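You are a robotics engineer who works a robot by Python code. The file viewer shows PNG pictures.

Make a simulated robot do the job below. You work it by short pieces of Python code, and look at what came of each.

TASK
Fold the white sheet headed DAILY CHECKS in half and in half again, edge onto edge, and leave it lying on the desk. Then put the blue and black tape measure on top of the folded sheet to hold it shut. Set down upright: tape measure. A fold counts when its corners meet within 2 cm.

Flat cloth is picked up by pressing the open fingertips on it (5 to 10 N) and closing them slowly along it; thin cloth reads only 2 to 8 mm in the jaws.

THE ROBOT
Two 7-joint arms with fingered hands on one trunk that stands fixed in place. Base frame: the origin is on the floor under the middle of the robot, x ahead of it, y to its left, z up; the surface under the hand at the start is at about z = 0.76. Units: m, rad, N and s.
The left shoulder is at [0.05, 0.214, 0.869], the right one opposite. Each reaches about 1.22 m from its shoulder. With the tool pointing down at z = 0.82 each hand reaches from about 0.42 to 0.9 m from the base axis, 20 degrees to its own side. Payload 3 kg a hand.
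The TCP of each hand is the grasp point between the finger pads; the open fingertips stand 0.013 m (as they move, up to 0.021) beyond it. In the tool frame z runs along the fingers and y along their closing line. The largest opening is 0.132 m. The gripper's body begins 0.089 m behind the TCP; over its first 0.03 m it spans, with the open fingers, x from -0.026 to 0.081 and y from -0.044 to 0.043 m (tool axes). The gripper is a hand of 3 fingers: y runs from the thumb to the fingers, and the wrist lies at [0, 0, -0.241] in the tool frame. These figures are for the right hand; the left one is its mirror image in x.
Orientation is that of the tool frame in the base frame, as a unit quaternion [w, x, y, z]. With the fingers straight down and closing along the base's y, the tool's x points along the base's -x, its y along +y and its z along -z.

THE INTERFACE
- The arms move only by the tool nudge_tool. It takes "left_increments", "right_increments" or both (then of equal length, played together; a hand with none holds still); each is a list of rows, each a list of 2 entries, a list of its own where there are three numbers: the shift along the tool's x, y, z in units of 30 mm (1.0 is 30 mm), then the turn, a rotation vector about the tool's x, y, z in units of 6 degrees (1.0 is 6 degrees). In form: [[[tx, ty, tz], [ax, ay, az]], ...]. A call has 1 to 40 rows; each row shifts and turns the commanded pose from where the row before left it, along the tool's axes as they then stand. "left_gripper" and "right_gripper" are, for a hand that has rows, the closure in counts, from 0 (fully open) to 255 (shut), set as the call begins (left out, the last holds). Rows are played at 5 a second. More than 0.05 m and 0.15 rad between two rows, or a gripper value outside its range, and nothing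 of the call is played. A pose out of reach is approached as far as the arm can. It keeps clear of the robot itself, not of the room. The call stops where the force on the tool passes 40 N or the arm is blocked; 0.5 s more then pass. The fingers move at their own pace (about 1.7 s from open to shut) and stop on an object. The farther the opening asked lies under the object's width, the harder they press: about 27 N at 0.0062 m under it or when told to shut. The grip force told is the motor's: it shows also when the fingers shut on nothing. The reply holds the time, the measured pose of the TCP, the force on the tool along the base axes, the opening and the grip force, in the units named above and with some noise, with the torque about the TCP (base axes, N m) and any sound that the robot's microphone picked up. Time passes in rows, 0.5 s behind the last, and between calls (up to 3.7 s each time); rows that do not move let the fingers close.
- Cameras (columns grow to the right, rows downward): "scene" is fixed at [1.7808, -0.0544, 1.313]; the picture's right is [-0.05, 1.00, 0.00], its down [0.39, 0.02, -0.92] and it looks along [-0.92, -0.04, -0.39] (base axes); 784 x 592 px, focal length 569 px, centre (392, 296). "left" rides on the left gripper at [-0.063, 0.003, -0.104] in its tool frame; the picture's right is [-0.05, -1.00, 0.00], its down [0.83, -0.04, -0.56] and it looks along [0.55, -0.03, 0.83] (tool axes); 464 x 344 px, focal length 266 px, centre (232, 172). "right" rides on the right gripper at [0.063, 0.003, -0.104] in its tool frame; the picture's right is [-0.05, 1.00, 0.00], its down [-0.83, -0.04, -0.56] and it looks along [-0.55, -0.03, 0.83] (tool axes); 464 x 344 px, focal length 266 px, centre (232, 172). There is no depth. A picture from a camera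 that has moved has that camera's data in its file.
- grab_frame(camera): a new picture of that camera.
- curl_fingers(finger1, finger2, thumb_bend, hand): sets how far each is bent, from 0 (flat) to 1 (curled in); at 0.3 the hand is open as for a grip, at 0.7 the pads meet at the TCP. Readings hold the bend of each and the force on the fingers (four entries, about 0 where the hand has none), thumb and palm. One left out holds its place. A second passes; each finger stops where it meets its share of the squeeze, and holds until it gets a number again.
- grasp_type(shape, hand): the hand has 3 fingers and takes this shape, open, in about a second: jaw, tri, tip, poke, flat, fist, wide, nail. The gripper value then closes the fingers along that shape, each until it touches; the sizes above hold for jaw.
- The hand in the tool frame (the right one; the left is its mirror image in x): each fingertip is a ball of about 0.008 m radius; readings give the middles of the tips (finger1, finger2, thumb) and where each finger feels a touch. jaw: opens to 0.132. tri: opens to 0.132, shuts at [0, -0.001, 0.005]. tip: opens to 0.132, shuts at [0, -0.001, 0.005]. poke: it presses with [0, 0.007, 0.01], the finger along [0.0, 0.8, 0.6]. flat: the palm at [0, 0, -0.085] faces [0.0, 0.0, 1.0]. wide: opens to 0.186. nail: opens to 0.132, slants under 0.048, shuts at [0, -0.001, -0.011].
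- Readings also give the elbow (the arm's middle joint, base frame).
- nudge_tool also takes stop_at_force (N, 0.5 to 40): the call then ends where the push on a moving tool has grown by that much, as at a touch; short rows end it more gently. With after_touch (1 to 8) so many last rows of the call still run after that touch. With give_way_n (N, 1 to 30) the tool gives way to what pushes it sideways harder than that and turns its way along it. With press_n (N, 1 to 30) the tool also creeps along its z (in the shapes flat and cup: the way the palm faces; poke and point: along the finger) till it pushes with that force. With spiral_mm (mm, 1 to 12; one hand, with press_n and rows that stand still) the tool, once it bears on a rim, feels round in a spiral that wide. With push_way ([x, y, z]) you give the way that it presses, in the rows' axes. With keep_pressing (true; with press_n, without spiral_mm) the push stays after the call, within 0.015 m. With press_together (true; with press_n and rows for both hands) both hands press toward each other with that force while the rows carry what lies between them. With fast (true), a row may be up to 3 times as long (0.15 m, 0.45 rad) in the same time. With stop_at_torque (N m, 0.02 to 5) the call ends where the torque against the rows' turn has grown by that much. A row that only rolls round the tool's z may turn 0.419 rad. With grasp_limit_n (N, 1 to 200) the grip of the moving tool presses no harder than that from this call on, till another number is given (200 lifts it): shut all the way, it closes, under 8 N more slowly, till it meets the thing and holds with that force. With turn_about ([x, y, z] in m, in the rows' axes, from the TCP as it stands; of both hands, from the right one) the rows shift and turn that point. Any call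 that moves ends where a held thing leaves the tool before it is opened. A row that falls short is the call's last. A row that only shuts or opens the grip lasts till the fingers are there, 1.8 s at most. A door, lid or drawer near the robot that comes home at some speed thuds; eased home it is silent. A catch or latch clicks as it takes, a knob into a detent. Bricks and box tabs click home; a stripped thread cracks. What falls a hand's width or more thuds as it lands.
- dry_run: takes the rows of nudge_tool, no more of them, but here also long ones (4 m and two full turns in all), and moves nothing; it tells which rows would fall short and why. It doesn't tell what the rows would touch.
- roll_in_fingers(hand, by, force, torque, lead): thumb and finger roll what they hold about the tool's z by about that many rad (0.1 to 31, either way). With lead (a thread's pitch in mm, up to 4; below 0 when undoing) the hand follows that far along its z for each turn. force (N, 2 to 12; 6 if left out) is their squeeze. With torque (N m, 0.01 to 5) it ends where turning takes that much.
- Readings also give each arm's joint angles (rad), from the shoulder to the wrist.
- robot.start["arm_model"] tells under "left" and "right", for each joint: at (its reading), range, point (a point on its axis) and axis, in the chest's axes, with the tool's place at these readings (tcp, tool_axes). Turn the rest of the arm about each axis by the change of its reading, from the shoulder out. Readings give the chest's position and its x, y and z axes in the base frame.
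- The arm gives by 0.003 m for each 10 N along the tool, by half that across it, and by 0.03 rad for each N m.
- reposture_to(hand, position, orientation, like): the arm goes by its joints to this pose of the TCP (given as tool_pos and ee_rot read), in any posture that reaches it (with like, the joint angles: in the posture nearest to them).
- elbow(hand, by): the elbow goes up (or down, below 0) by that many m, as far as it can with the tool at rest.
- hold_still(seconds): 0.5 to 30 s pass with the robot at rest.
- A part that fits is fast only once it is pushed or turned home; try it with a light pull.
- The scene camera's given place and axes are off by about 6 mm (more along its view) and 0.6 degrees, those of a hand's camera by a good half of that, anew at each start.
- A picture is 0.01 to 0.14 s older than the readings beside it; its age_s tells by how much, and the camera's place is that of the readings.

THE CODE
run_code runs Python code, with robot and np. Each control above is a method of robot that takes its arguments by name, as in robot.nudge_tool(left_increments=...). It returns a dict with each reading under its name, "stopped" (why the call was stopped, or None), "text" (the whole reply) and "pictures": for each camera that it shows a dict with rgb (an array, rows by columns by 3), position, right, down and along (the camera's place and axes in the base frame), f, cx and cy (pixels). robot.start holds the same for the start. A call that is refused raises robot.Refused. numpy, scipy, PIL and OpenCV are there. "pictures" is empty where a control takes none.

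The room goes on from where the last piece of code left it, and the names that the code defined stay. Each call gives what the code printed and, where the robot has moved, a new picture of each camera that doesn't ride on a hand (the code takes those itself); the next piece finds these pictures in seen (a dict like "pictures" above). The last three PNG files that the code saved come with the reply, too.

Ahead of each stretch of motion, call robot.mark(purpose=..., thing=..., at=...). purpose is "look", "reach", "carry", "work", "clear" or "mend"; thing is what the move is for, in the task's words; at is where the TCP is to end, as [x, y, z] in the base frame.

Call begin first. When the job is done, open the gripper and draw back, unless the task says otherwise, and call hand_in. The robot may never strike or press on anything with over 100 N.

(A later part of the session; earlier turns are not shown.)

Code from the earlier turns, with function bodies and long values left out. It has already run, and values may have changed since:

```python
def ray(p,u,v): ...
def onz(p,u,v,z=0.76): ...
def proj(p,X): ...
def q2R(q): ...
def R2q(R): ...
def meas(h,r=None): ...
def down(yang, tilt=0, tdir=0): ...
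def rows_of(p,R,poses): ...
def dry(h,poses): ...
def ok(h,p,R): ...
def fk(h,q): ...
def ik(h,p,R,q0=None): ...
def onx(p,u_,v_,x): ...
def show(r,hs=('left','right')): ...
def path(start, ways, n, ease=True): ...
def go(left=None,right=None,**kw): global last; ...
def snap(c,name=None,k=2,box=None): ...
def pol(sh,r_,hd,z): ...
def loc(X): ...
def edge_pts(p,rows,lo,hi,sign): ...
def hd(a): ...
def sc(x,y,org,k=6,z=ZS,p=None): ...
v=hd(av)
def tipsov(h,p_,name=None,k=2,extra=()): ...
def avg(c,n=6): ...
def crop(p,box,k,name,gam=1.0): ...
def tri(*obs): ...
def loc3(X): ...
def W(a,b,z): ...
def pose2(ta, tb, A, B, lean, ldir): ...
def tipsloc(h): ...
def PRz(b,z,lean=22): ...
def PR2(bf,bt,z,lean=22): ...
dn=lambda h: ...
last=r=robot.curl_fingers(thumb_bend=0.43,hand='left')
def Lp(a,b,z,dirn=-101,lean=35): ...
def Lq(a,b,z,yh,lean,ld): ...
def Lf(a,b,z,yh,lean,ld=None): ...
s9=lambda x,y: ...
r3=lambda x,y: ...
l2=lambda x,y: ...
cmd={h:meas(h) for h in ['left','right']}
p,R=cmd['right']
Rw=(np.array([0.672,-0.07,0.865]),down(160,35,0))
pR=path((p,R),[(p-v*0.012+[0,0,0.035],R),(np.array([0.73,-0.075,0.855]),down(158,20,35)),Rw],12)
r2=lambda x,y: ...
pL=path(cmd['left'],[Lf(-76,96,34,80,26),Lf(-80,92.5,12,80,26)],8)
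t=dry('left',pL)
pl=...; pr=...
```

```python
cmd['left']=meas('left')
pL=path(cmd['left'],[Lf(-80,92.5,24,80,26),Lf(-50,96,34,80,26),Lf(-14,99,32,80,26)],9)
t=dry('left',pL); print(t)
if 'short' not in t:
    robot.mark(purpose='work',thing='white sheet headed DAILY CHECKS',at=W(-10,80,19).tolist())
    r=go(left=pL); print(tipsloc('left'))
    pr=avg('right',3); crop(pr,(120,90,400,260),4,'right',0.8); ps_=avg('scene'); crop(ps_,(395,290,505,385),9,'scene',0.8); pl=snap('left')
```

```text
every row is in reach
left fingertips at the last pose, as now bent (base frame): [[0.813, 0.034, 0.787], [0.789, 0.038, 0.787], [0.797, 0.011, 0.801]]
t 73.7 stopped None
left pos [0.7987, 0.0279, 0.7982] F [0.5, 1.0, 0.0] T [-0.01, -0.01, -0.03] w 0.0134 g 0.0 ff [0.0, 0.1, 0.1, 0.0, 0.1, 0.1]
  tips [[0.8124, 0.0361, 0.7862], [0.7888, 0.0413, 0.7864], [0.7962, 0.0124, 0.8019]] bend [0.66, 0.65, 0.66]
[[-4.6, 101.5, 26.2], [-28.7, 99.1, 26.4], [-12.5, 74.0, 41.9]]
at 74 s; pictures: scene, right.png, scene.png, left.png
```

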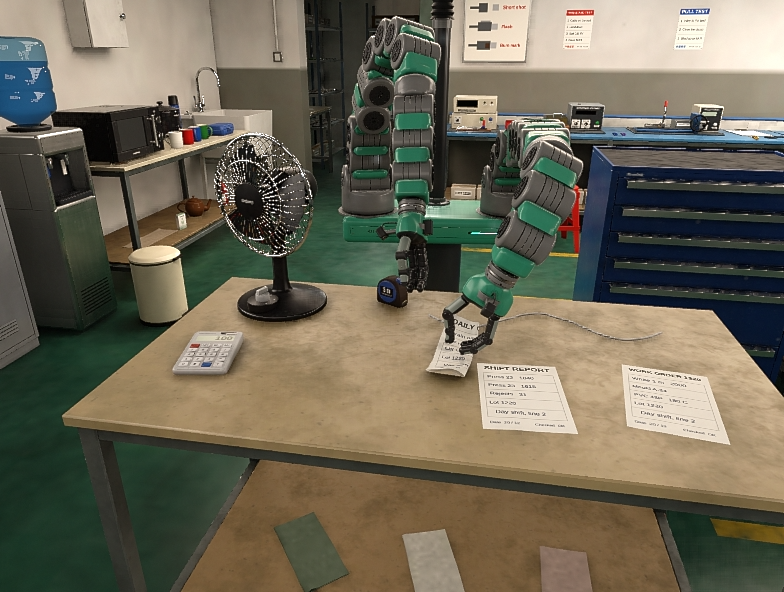

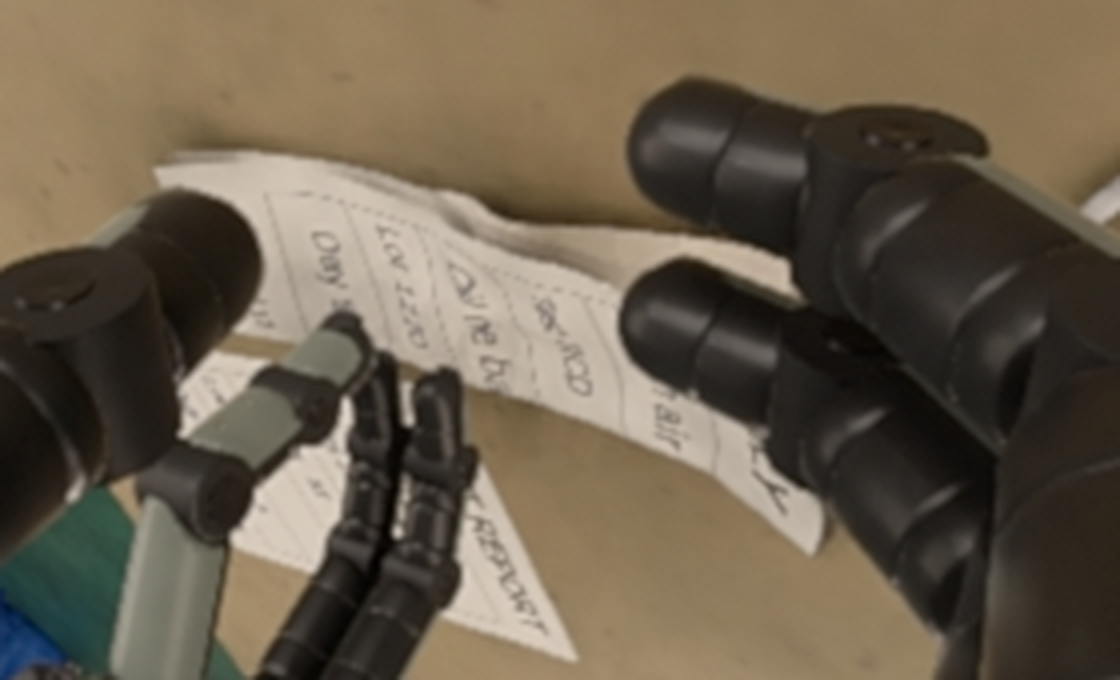

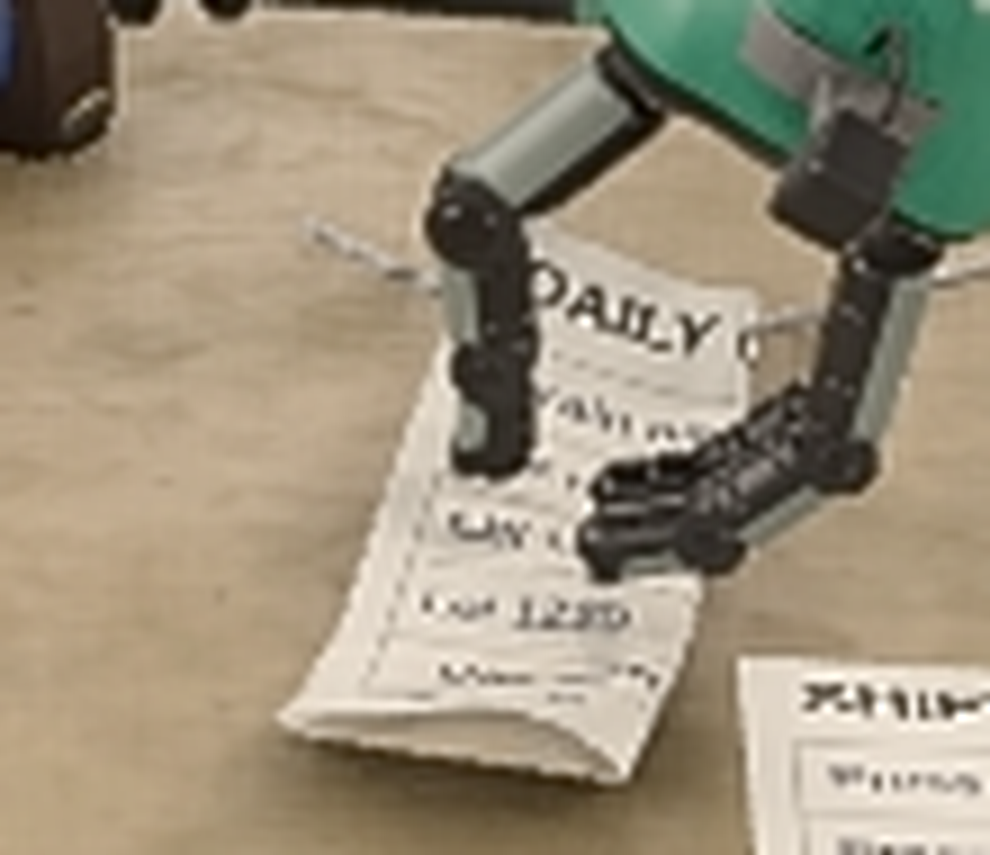

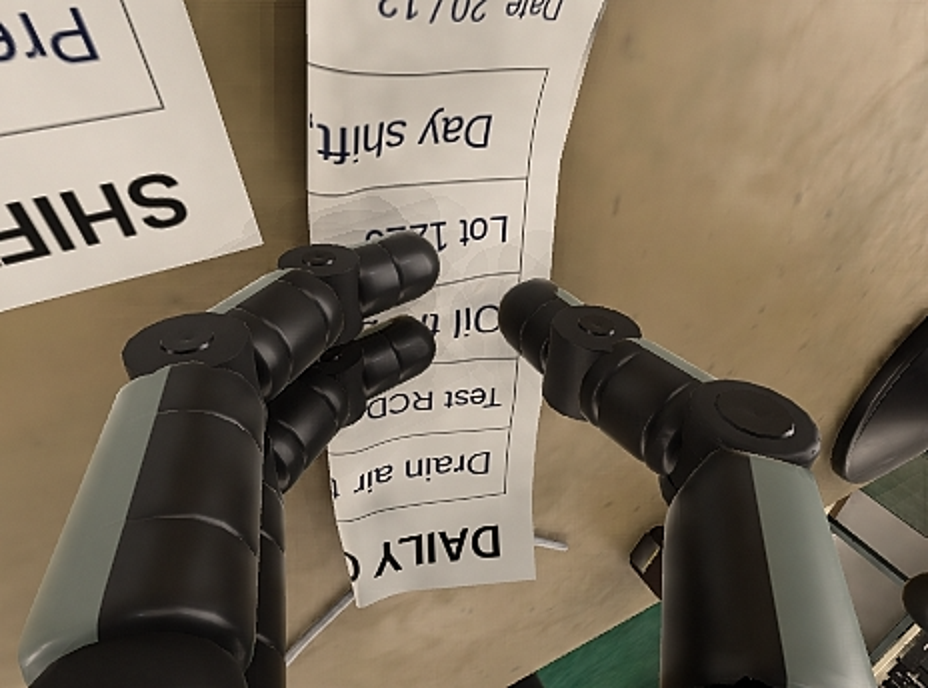

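```python
s9=lambda x,y:(ps_,395+x/9,290+y/9); r4=lambda x,y:(pr,120+x/4,90+y/4)
for n,o in [('header fold',(r4(817,556),l2(358,608))),('frame top fold (32)',(r4(715,476),l2(337,521))),('Test/Drain fold (60.5)',(r4(622,437),l2(330,455))),
            ('frame corner(174)',(r4(264,192),l2(548,69))),('Day/Lot (145.7)',(r4(344,203),l2(529,177))),('Lot/Oil (117.3)',(r4(415,223),l2(520,272))),('Oil/Test (89)',(r4(487,268),l2(514,358))),('Test/Drain (60.5)',(r4(578,291),l2(510,429))),
            ('footer fold',(s9(628,785),)),]:
    if len(o)>1: X,e=tri(*o); print(n,loc3(X),e)
print([loc3(onz(pl,x/2,y/2,z)).tolist() for x,y,z in [(307,64,0.765),(308,194,0.7625),(360,286,0.7625),(380,370,0.7625),(330,455,0.764)]])
tipsov('left',pl)
```

```text
header fold [-136.1   98.1   24.8] [array([-0.3, -1.3]), array([-0.6,  1.9])]
frame top fold (32) [-105.3  103.5   10. ] [array([-0.3, -0.7]), array([-0.5,  1.1])]
Test/Drain fold (60.5) [-77.3 106.5   6.6] [array([-0.2, -0.4]), array([-0.4,  0.7])]
frame corner(174) [38.7 58.   4.1] [array([-0.5, -0.2]), array([-1.1,  1. ])]
Day/Lot (145.7) [10.7 54.7  1.8] [array([-1.1, -0.7]), array([-2. ,  1.8])]
Lot/Oil (117.3) [-17.   51.2   4.9] [array([-0.7, -0.5]), array([-1.1,  1. ])]
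Oil/Test (89) [-44.   50.9  12.8] [array([-0.8, -0.8]), array([-1.2,  1.3])]
Test/Drain (60.5) [-71.7  46.3  15.8] [array([-0.4, -0.5]), array([-0.5,  0.7])]
[[31.7, 117.1, 5.0], [4.1, 115.2, 2.5], [-20.4, 100.4, 2.5], [-49.2, 91.5, 2.5], [-79.3, 105.5, 4.0]]
at 74 s; pictures: left.png
```

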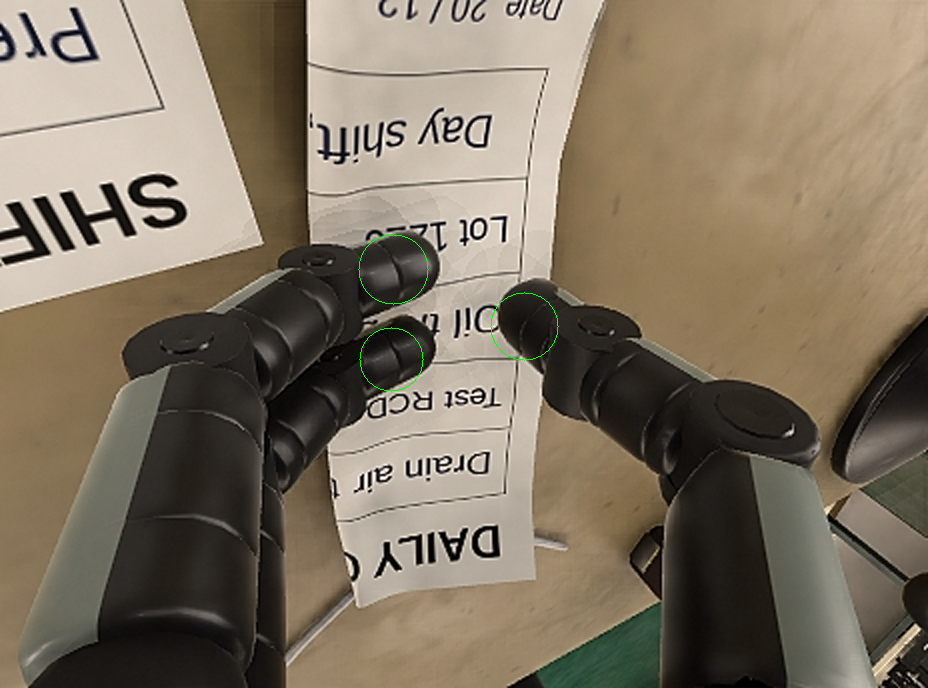

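```python
pL=path(cmd['left'],[Lf(-18,105.5,12,78,26)],4)
robot.mark(purpose='work',thing='white sheet headed DAILY CHECKS',at=pL[-1][0].tolist())
r=go(left=pL); print(tipsloc('left'))
r=go(left=[cmd['left']]*4,press_n=15,push_way=dn('left'),keep_pressing=True); print(tipsloc('left'))
pr=avg('right',3); crop(pr,(120,90,400,300),4,'right',0.8); ps_=avg('scene'); crop(ps_,(395,290,505,385),9,'scene',0.8); pl=snap('left')
```

```text
t 74.9 stopped None
left pos [0.7958, 0.0318, 0.7805] F [0.9, 0.6, 1.1] T [0.0, 0.01, -0.02] w 0.0131 g 0.0 ff [0.0, 0.0, 0.0, 0.0, 0.0, 0.0]
  tips [[0.8098, 0.0395, 0.7685], [0.7862, 0.0446, 0.7682], [0.7928, 0.0164, 0.7842]] bend [0.66, 0.65, 0.66]
[[-8.1, 104.0, 8.5], [-32.2, 101.4, 8.2], [-17.0, 76.7, 24.2]]
t 76.3 stopped None
left pos [0.7966, 0.0343, 0.7755] F [-0.3, 0.5, 14.7] T [0.15, -0.02, -0.01] w 0.0135 g 0.1 ff [0.3, 0.6, 0.0, 0.0, 0.0, 0.0]
  tips [[0.8104, 0.0412, 0.7681], [0.7871, 0.0459, 0.7684], [0.7936, 0.0189, 0.7792]] bend [0.69, 0.69, 0.66]
[[-8.1, 105.8, 8.1], [-31.7, 102.9, 8.4], [-17.1, 79.3, 19.2]]
at 76 s; pictures: scene, right.png, scene.png, left.png
```

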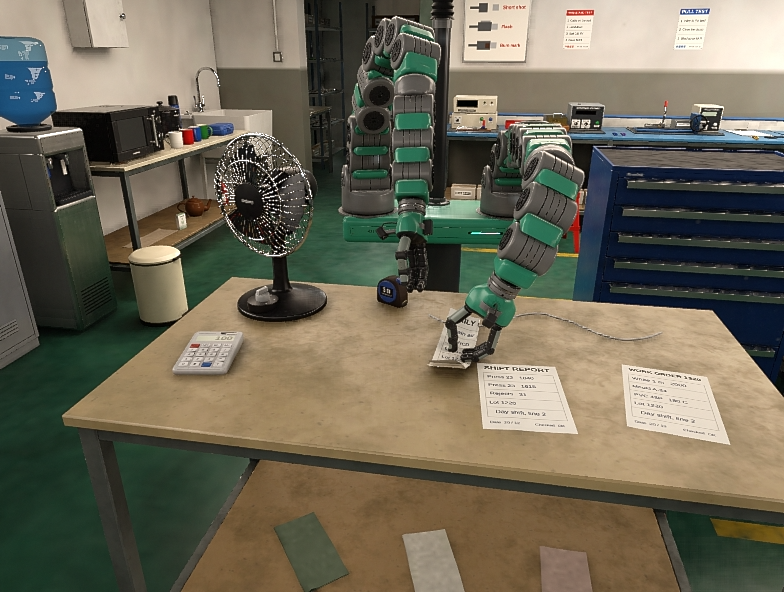

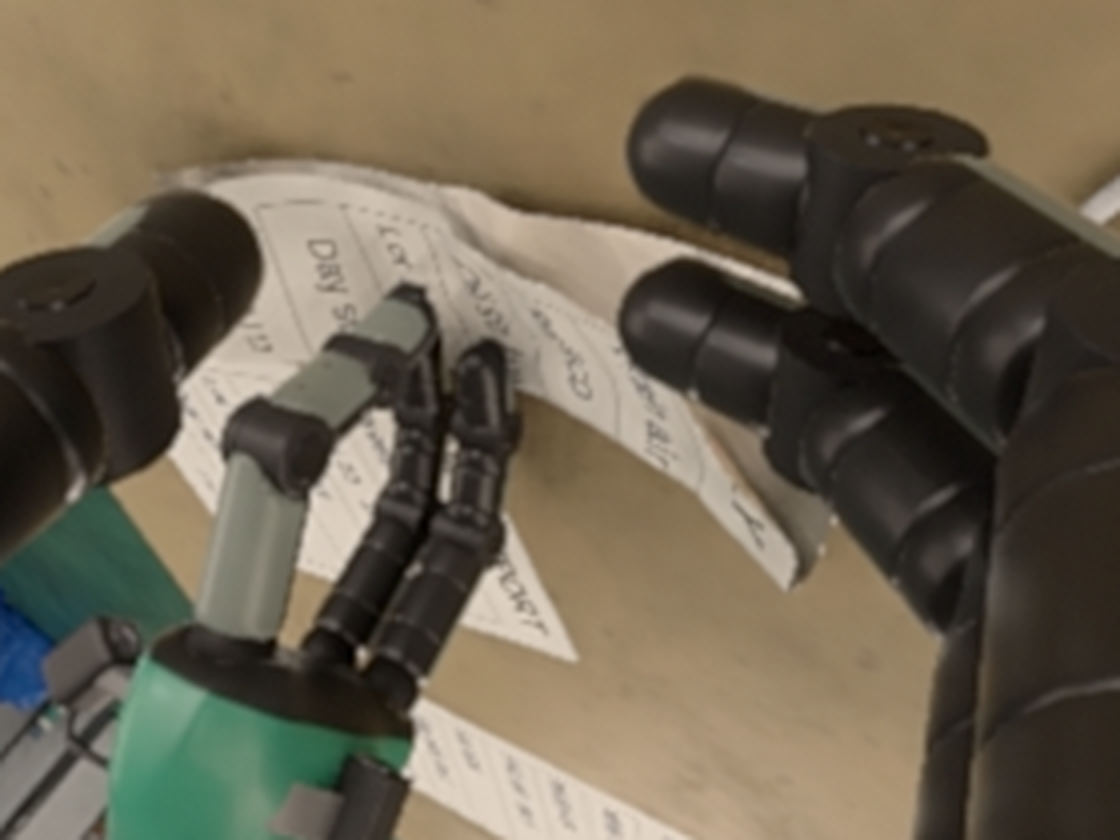

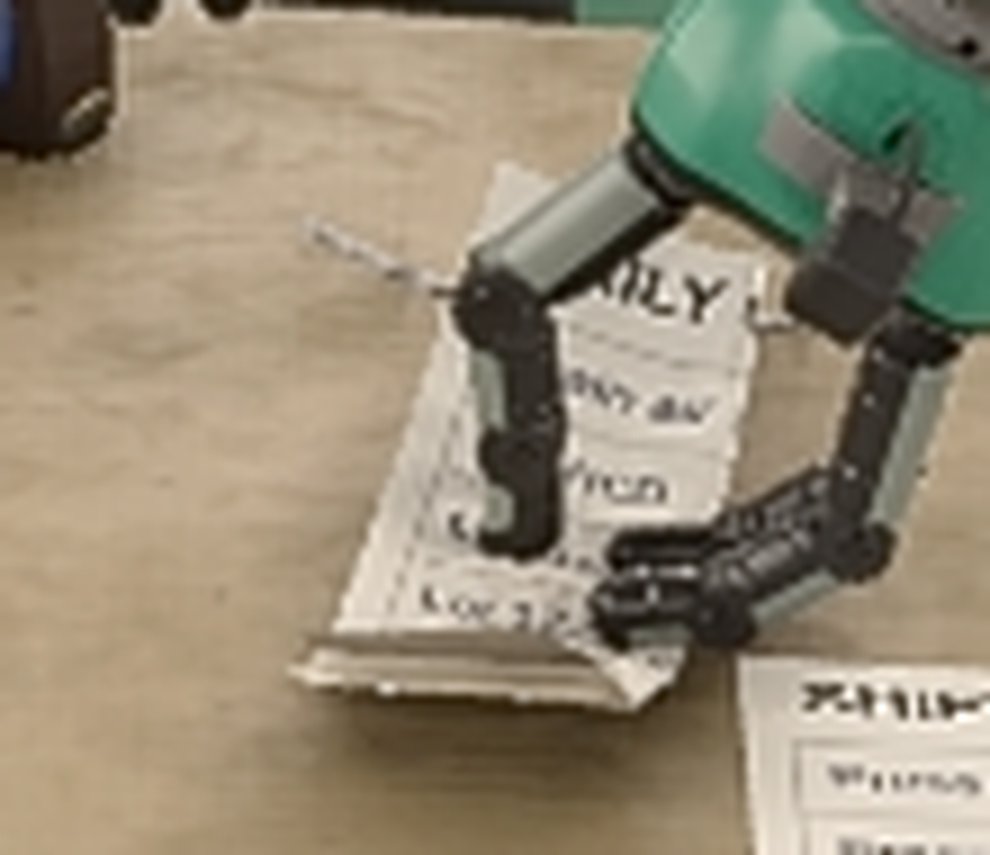

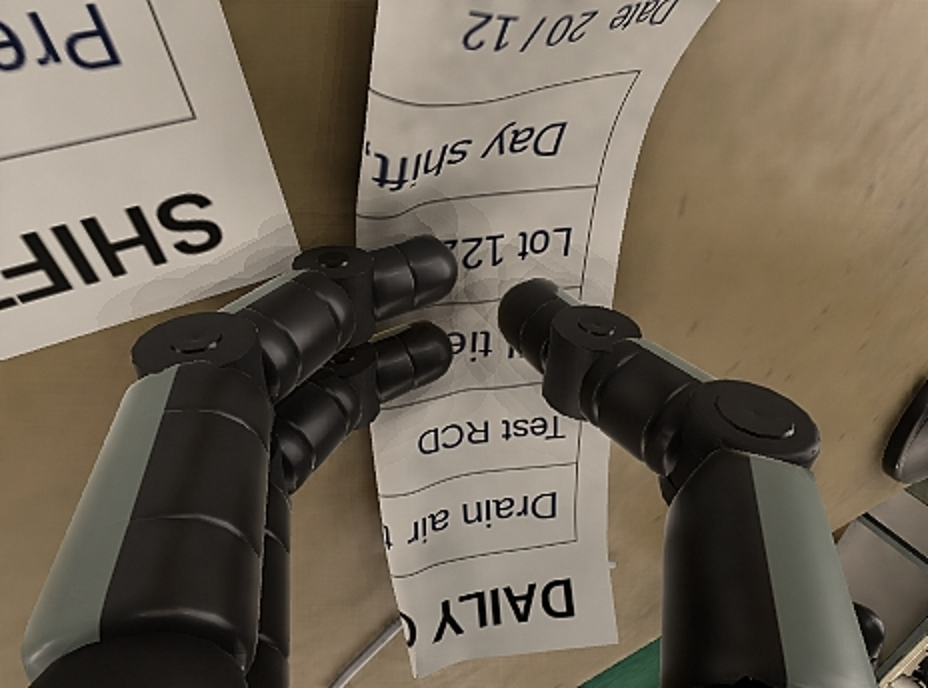

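```python
for n,o in [('header fold',(r4(790,590),l2(416,680),s9(765,255))),('top corner',(s9(500,163),l2(619,643))),('frame top fold (32)',(r4(700,494),l2(393,577))),('Test/Drain fold (60.5)',(r4(615,440),l2(382,497))),
            ('frame corner(174)',(r4(257,206),l2(640,70))),('Oil/Test (89)',(r4(497,278),l2(585,385)))]:
    X,e=tri(*o); print(n,loc3(X),e)
print('lower edge',[[loc3(onz(pr,120+x/4,90+y/4,z)).tolist() for z in (0.765,0.775,0.785)] for x,y in [(640,232),(800,293)]])
print('scene lower edge',[[loc3(onz(ps_,395+x/9,290+y/9,z)).tolist() for z in (0.765,0.775,0.785)] for x,y in [(400,420),(440,330)]])
print('hdr low',[[loc3(onz(pr,120+x/4,90+y/4,z)).tolist() for z in (0.775,0.785,0.795)] for x,y in [(822,548),(835,518)]])
```

```text
header fold [-134.2  101.5   35.9] [array([0. , 0.5]), array([-0.9,  2.3]), array([-0.6,  0.5])]
top corner [-119.5   41.4   56.1] [array([-0.3,  0.5]), array([0.4, 2.1])]
frame top fold (32) [-104.6  104.3   17.4] [array([0. , 0.2]), array([ 0.1, -0.3])]
Test/Drain fold (60.5) [-77.  106.9   9.4] [array([0.2, 0.7]), array([ 0.6, -1.2])]
frame corner(174) [36.5 58.4 10. ] [array([-0.3, -0.1]), array([-0.7,  0.6])]
Oil/Test (89) [-47.2  50.2  15. ] [array([-1.7, -1.6]), array([-2.5,  3. ])]
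lower edge [[[-82.8, 33.8, 5.0], [-87.5, 24.6, 15.0], [-92.3, 15.5, 25.0]], [[-119.8, 38.7, 5.0], [-122.3, 29.3, 15.0], [-124.9, 19.8, 25.0]]]
scene lower edge [[[-83.5, 30.1, 5.0], [-64.8, 35.4, 15.0], [-46.0, 40.7, 25.0]], [[-132.3, 25.5, 5.0], [-112.7, 30.9, 15.0], [-93.1, 36.3, 25.0]]]
hdr low [[[-135.6, 110.5, 15.0], [-137.3, 96.0, 25.0], [-139.1, 81.5, 35.0]], [[-137.2, 96.8, 15.0], [-138.9, 83.1, 25.0], [-140.5, 69.5, 35.0]]]
at 76 s; pictures: none, as the robot has not moved
```

```python
cmd['right']=meas('right')
def Rf(a,b,z,R):
    m=(np.array(last['right_fingertips'][0])+np.array(last['right_fingertips'][1]))/2
    return (W(a,b,z)-R@m,R)
for yh,ld in [(170,8),(166,8),(163,8)]:
    Rg=down(yh,50,ld)
    pR=path(cmd['right'],[Rf(-172,40,52,down(163,44,5)),Rf(-160,72,24,Rg)],11)
    t=dry('right',pR+[Rf(-124,80,15,Rg)]); print(yh,t)
    if 'short' not in t: break
if 'short' not in t:
    robot.mark(purpose='reach',thing='white sheet headed DAILY CHECKS',at=pR[-1][0].tolist())
    r=go(right=pR); print(tipsloc('right'),r['right_joint angles'],r['right_elbow'])
    pr=avg('right',3); tipsov('right',pr); ps_=avg('scene'); crop(ps_,(395,280,505,385),9,'scene',0.8); pl=snap('left')
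```

```text
170 every row is in reach
right fingertips at the last pose, as now bent (base frame): [[0.693, 0.041, 0.772], [0.695, 0.064, 0.778], [0.731, 0.039, 0.818]]
t 79.2 stopped None
right pos [0.6712, 0.0486, 0.8073] F [1.0, 0.0, -0.8] T [0.0, -0.02, -0.01] w 0.0422 g 0.0 ff [0.0, 0.0, 0.1, 0.0, 0.1, 0.1]
  tips [[0.6554, 0.0447, 0.7795], [0.6575, 0.0671, 0.7869], [0.6935, 0.0429, 0.8272]] bend [0.58, 0.58, 0.57]
[[-156.4, 60.4, 19.5], [-161.4, 82.3, 26.9], [-119.6, 70.6, 67.2]] [-0.461, 0.223, -0.246, 0.553, 0.387, -0.169, -2.456] [0.3444, 0.0407, 1.2139]
at 79 s; pictures: scene, right.png, scene.png, left.png
```

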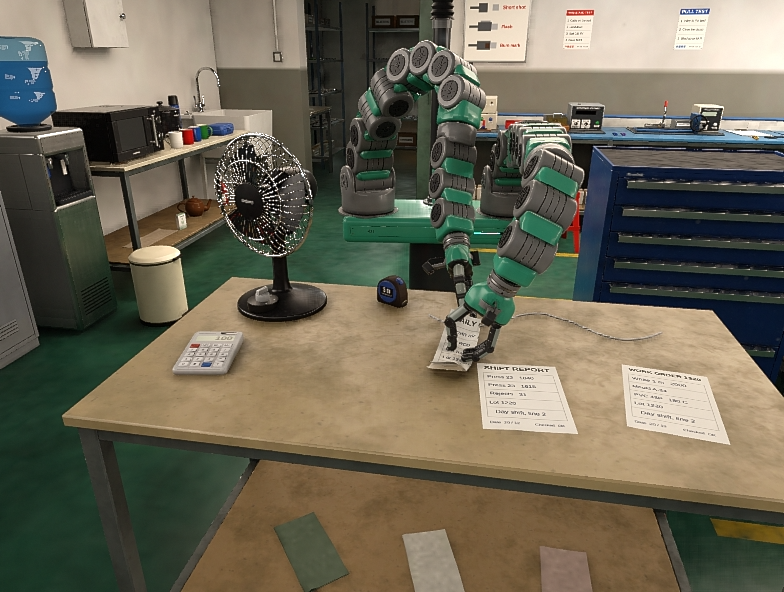

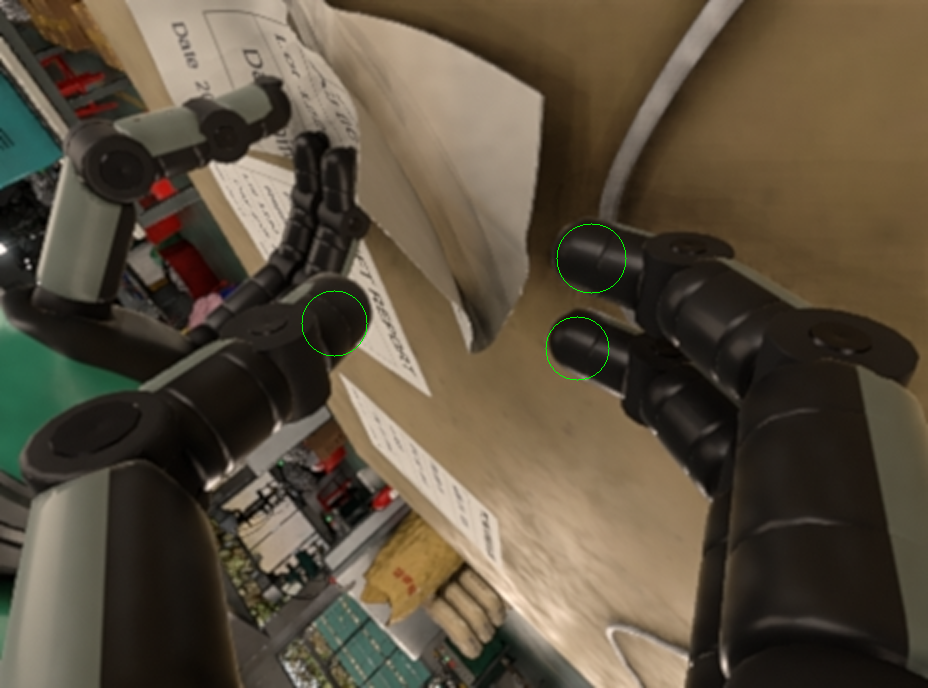

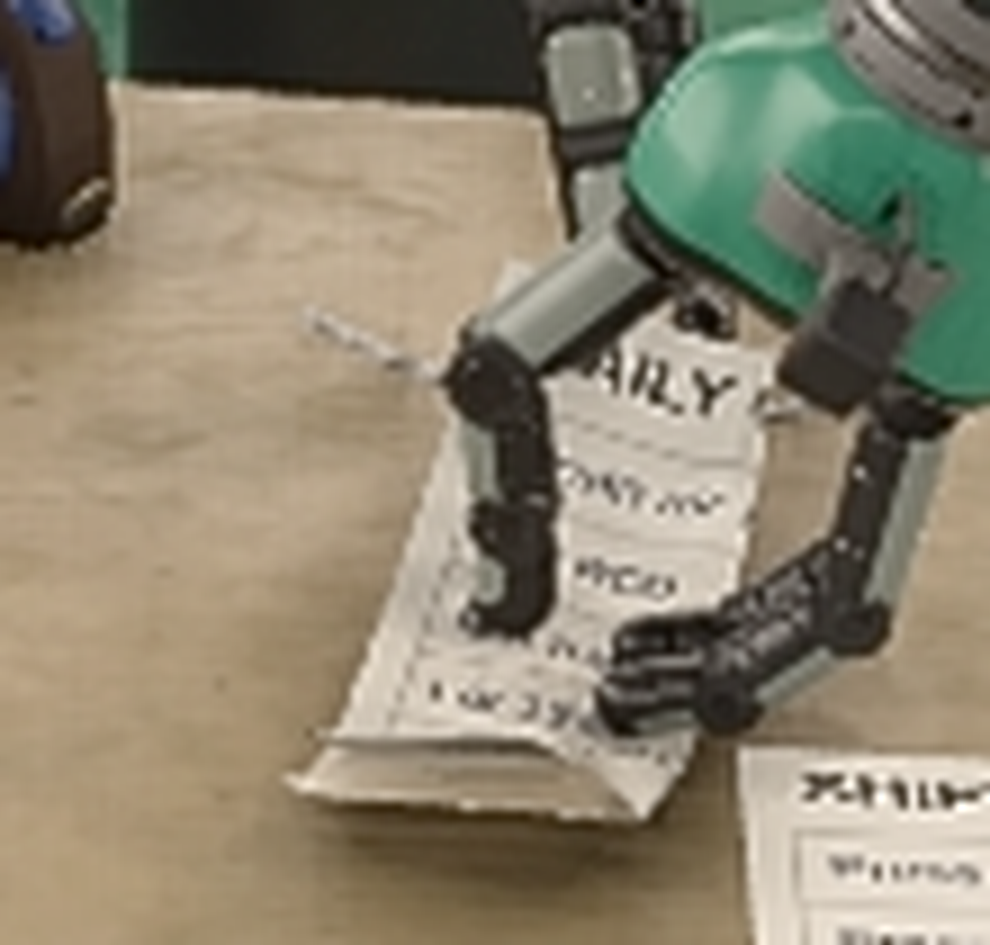

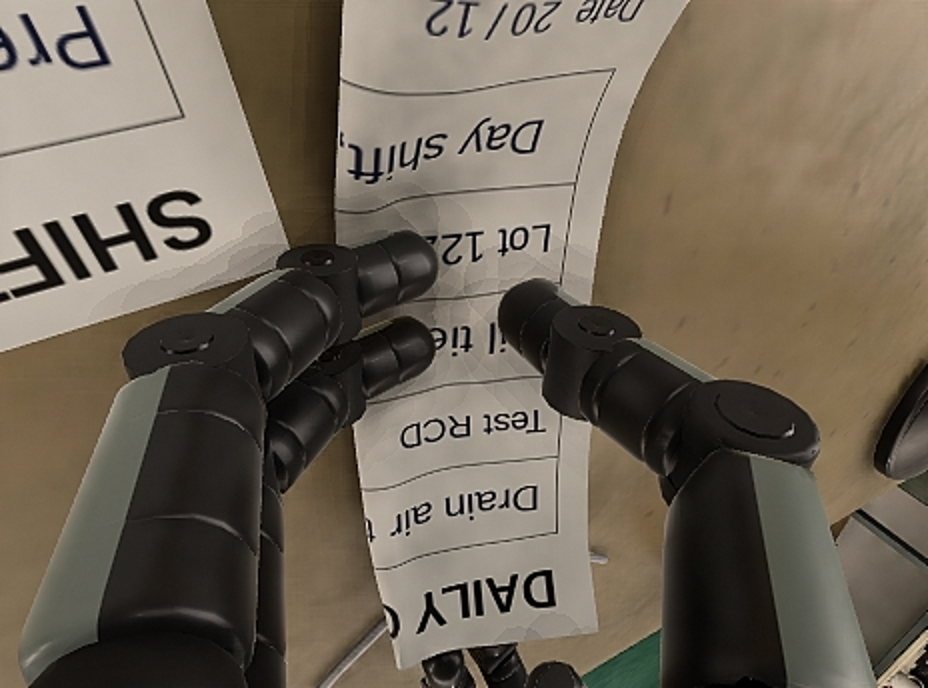

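```python
r2=lambda x,y:(pr,x/2,y/2); s9=lambda x,y:(ps_,395+x/9,280+y/9)
X,e=tri(r2(474,351),l2(399,669),s9(775,345)); print('fold end',loc3(X),e)
for x,y in [(543,95),(535,190),(526,270),(500,325)]:
    print((x,y),[loc3(onz(pr,x/2,y/2,z)).tolist() for z in (0.768,0.774,0.780,0.786)])
# lower long edge as a plane seen from the scene camera
n=np.cross(ray(ps_,395+385/9,280+565/9),ray(ps_,395+447/9,280+410/9)); o=np.array(pr['position']); d=ray(pr,543/2,95/2)
print('lower corner',loc3(o+d*((np.array(ps_['position'])-o)@n)/(d@n)))
print('cord',[loc3(onz(pr,x/2,y/2,0.7625)).tolist() for x,y in [(722,8),(660,95),(612,200)]])
```

```text
fold end [-132.8  103.5   35.7] [array([-0.3,  1.7]), array([-0.8,  3.7]), array([-1.,  1.])]
(543, 95) [[-130.7, 36.5, 8.0], [-135.4, 32.3, 14.0], [-140.1, 28.1, 20.0], [-144.9, 23.9, 26.0]]
(535, 190) [[-130.1, 61.9, 8.0], [-134.9, 56.0, 14.0], [-139.6, 50.1, 20.0], [-144.4, 44.2, 26.0]]
(526, 270) [[-128.6, 92.1, 8.0], [-133.4, 84.1, 14.0], [-138.3, 76.2, 20.0], [-143.2, 68.2, 26.0]]
(500, 325) [[-117.7, 128.2, 8.0], [-123.3, 117.9, 14.0], [-128.9, 107.5, 20.0], [-134.5, 97.1, 26.0]]
lower corner [-138.5   29.6   17.9]
cord [[-161.5, 13.7, 2.5], [-154.7, 30.5, 2.5], [-149.2, 58.3, 2.5]]
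at 79 s; pictures: none, as the robot has not moved
```

```python
Rg=down(177,48,6)
pR=path(cmd['right'],[Rf(-150,85,16.5,Rg),Rf(-137,87,14,Rg),Rf(-123,88,14.5,Rg)],8)
t=dry('right',pR); print(t)
if 'short' not in t:
    robot.mark(purpose='reach',thing='white sheet headed DAILY CHECKS',at=pR[-1][0].tolist())
    r=go(right=pR); print(tipsloc('right'),r['right_joint angles']); show(r,['left'])
    pr=avg('right',3); tipsov('right',pr); ps_=avg('scene'); crop(ps_,(395,280,505,385),9,'scene',0.8); pl=snap('left')
```

```text
every row is in reach
right fingertips at the last pose, as now bent (base frame): [[0.696, 0.049, 0.774], [0.697, 0.073, 0.777], [0.735, 0.056, 0.819]]
t 81.4 stopped None
right pos [0.7118, 0.0562, 0.798] F [0.5, 0.5, 0.0] T [-0.03, 0.01, -0.04] w 0.0422 g 0.1 ff [0.0, 0.0, 0.0, 0.1, 0.0, 0.0]
  tips [[0.696, 0.0479, 0.7712], [0.6967, 0.0711, 0.7758], [0.7347, 0.0544, 0.818]] bend [0.58, 0.58, 0.57]
[[-118.9, 76.2, 11.2], [-125.5, 98.5, 15.8], [-84.2, 94.5, 58.0]] [-0.339, 0.246, -0.337, 0.496, 0.421, -0.106, -2.545]
t 81.4 stopped None
left pos [0.7957, 0.0321, 0.7793] F [0.4, -2.3, 13.1] T [0.05, -0.05, -0.01] w 0.0156 g 0.0 ff [0.0, 0.0, 0.0, 0.0, 0.0, 0.1]
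  tips [[0.8098, 0.0411, 0.7676], [0.7868, 0.0462, 0.7674], [0.7926, 0.0167, 0.783]] bend [0.65, 0.65, 0.66]
at 81 s; pictures: scene, right.png, scene.png, left.png
```

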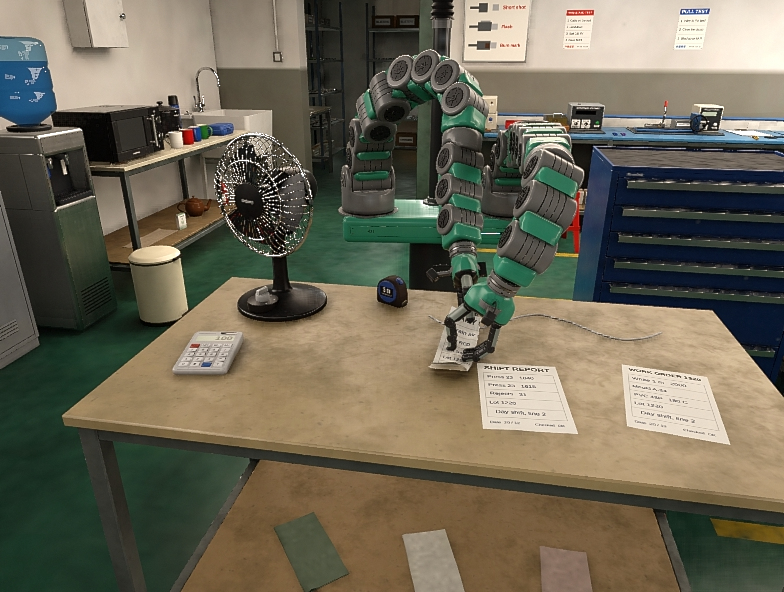

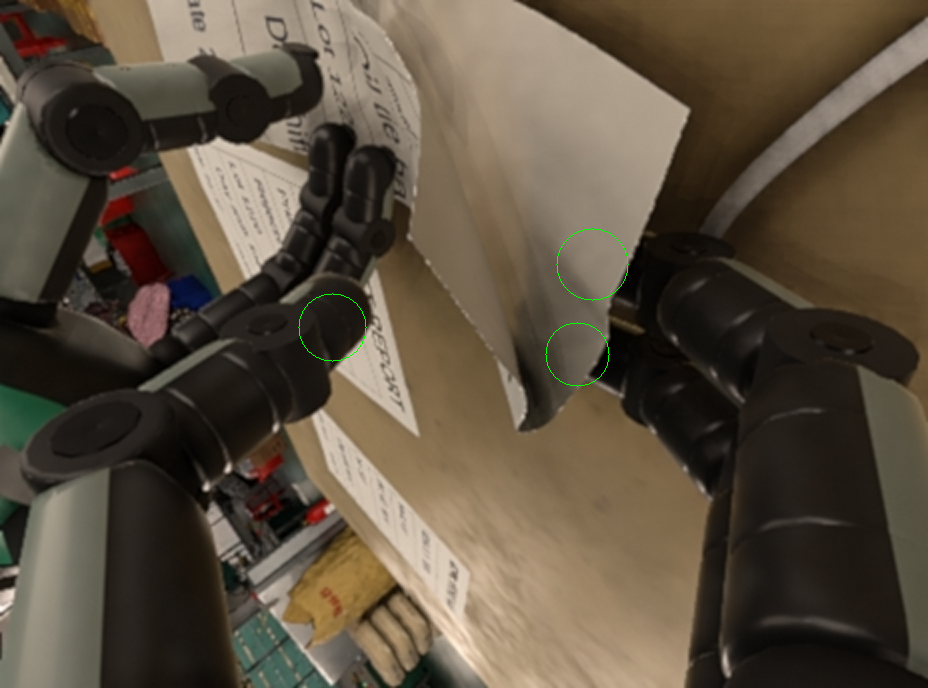

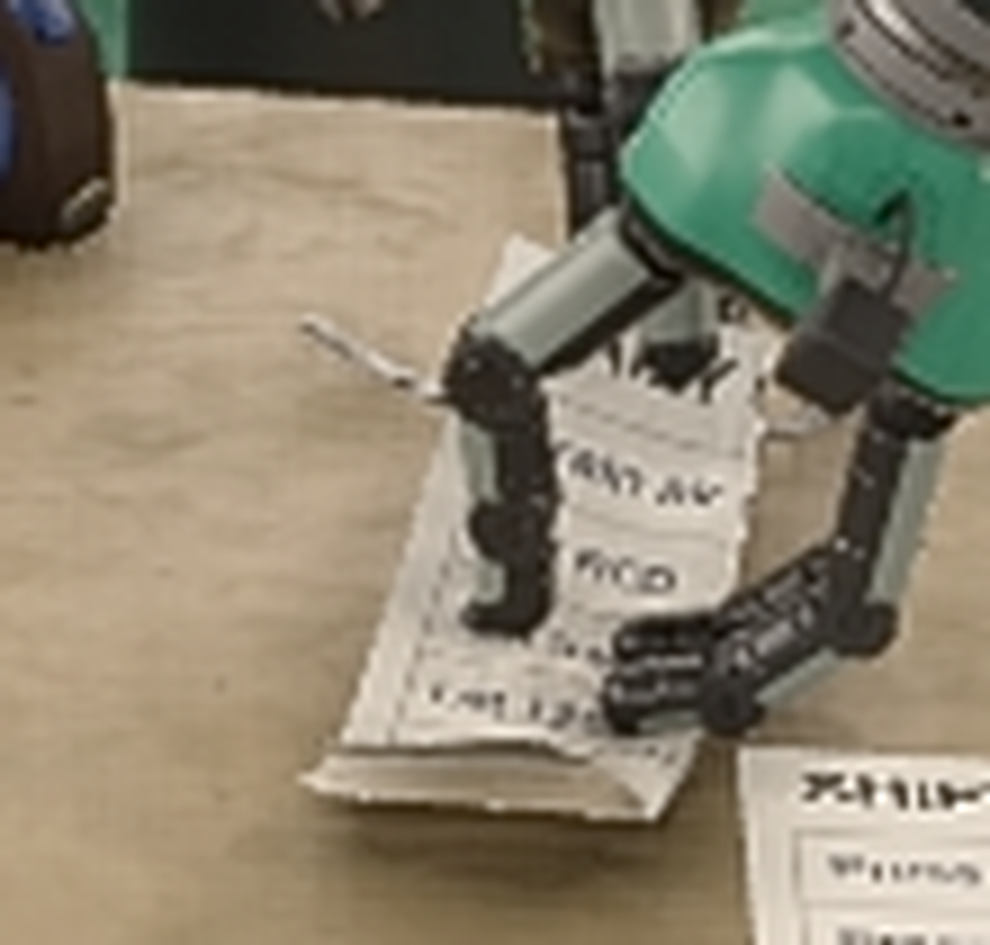

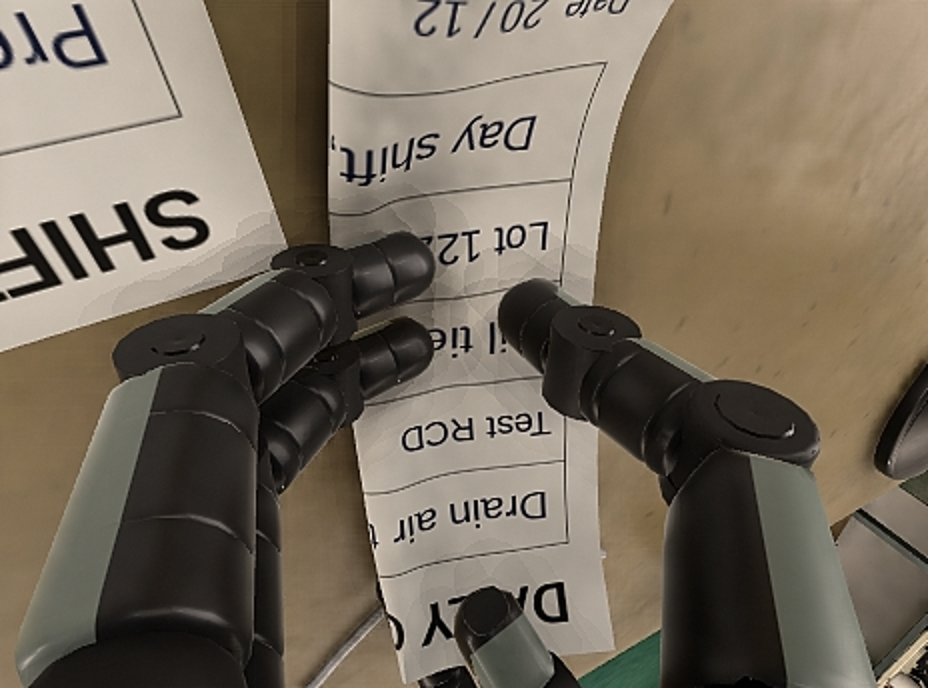

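```python
def Ra(ang,rad,tilt,ld,yh,b):
    return (W(-37-rad*np.cos(np.radians(ang)),b,1+rad*np.sin(np.radians(ang))),down(yh,tilt,ld))
print(loc3(cmd['right'][0]))
pR=path(cmd['right'],[Ra(31,83,49,2,177,85)],5)
robot.mark(purpose='work',thing='white sheet headed DAILY CHECKS',at=Ra(55,80,38,-8,171,88)[0].tolist())
r=go(right=pR,right_gripper=253,grasp_limit_n=10); print(tipsloc('right'))
pr=avg('right',3); tipsov('right',pr); ps_=avg('scene'); crop(ps_,(395,280,505,385),9,'scene',0.8); pl=snap('left')
print(dry('right',path(cmd['right'],[Ra(43,81.5,44,-4,174,86.5),Ra(55,80,38,-8,171,88)],7)))
```

```text
[-107.3   89.8   39. ]
t 82.9 stopped None
right pos [0.7102, 0.0529, 0.8042] F [0.5, -0.1, -0.5] T [-0.03, 0.02, 0.0] w 0.0003 g 0.0 ff [0.0, 0.0, 0.0, 0.1, 0.0, 0.0]
  tips [[0.7096, 0.0411, 0.7941], [0.7097, 0.066, 0.796], [0.7205, 0.052, 0.809]] bend [0.7, 0.7, 0.69]
[[-103.7, 74.0, 34.1], [-111.5, 97.7, 36.0], [-96.9, 87.8, 49.0]]
every row is in reach
right fingertips at the last pose, as now bent (base frame): [[0.733, 0.035, 0.817], [0.736, 0.059, 0.817], [0.743, 0.046, 0.827]]
at 83 s; pictures: scene, right.png, scene.png, left.png
```

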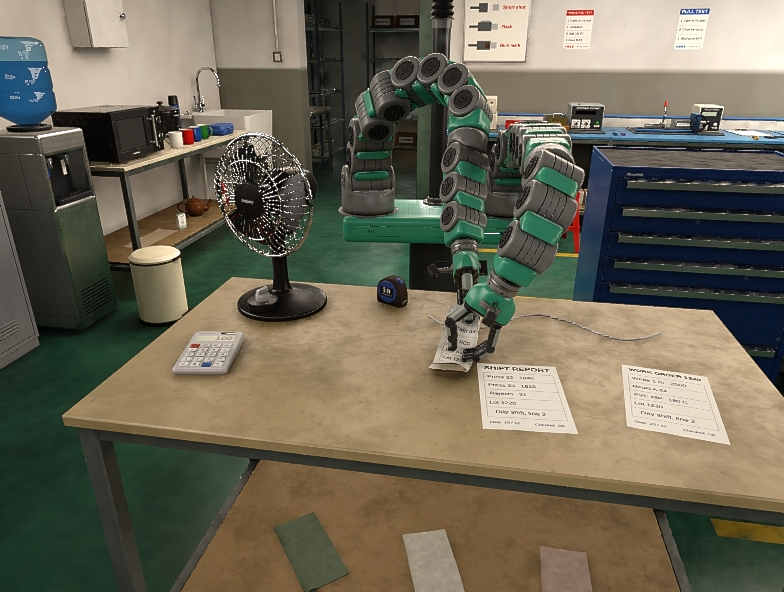

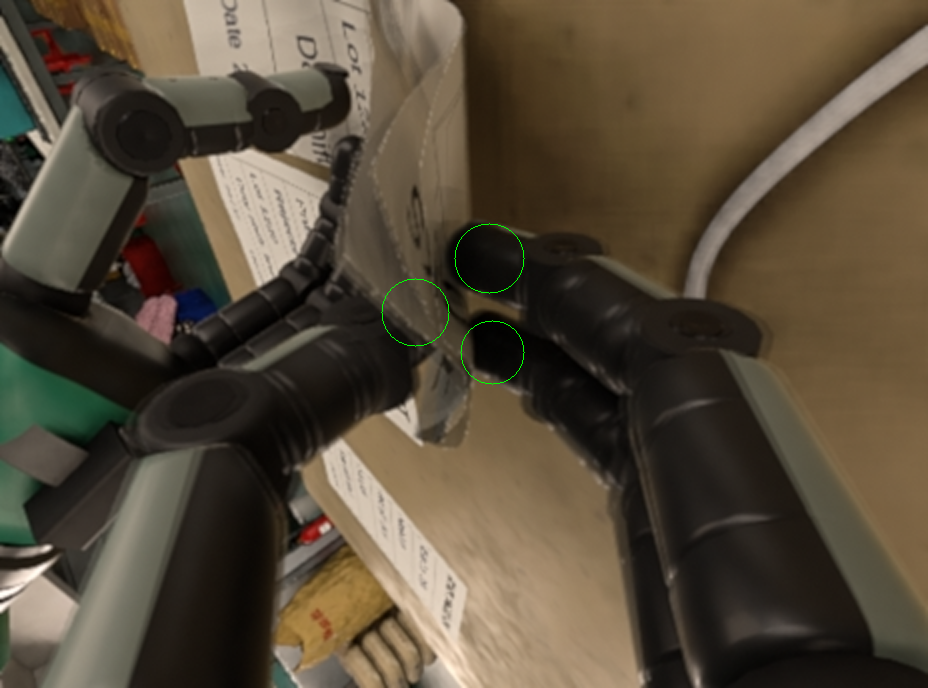

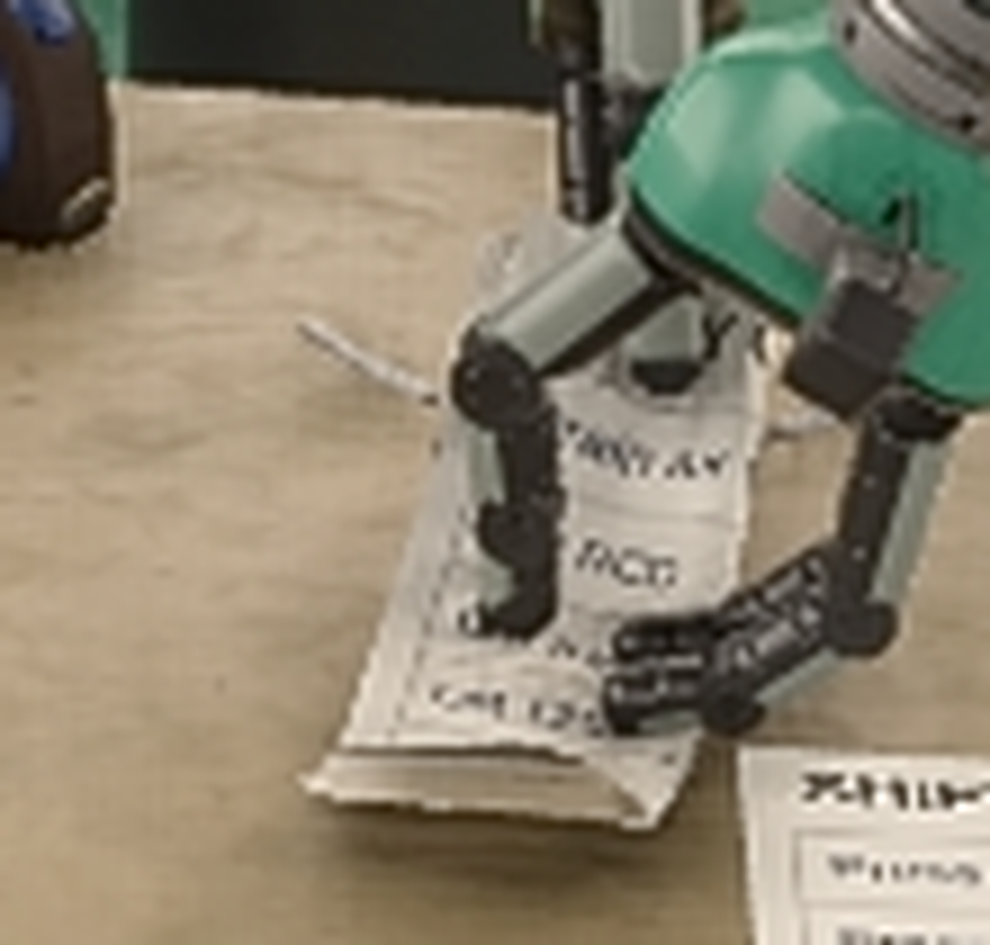

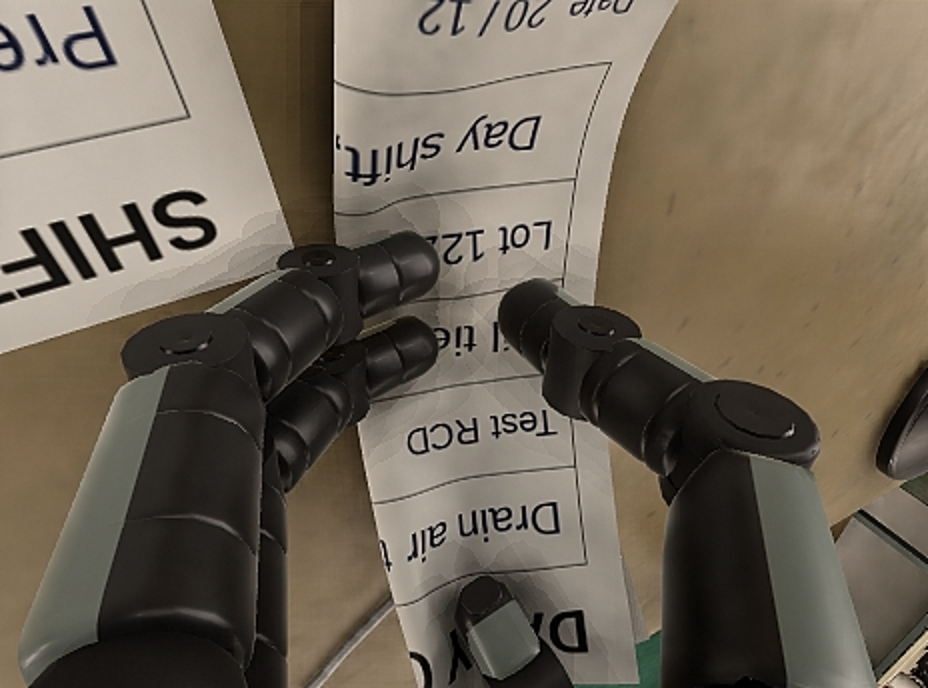

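```python
r=go(right=path(cmd['right'],[Ra(43,81.5,44,-4,174,86),Ra(56,80,38,-8,171,87.5)],7)); print(tipsloc('right')); show(r,['left'])
_=robot.grab_frame(camera='scene')
pl=snap('left'); pr=snap('right'); ps_=avg('scene'); crop(ps_,(395,280,505,385),9,'scene',0.8)
```

```text
t 85.2 stopped None
right pos [0.7368, 0.0465, 0.827] F [0.1, 1.0, 0.2] T [0.06, -0.02, 0.03] w 0.0003 g 10.0 ff [0.0, 0.1, 0.0, 0.0, 0.0, 0.1]
  tips [[0.7368, 0.0349, 0.8196], [0.7396, 0.0584, 0.8197], [0.7456, 0.0456, 0.827]] bend [0.71, 0.71, 0.7]
[[-76.0, 76.6, 59.6], [-80.8, 99.9, 59.7], [-71.0, 89.6, 67.0]]
t 85.2 stopped None
left pos [0.7974, 0.0325, 0.7796] F [-0.7, -0.8, 15.1] T [0.07, -0.1, 0.09] w 0.0142 g 0.2 ff [0.1, 0.1, 0.0, 0.1, 0.0, 0.0]
  tips [[0.8115, 0.0407, 0.7682], [0.7875, 0.0465, 0.7684], [0.7944, 0.0171, 0.7833]] bend [0.66, 0.66, 0.66]
at 85 s; pictures: scene, left.png, right.png, scene.png
```

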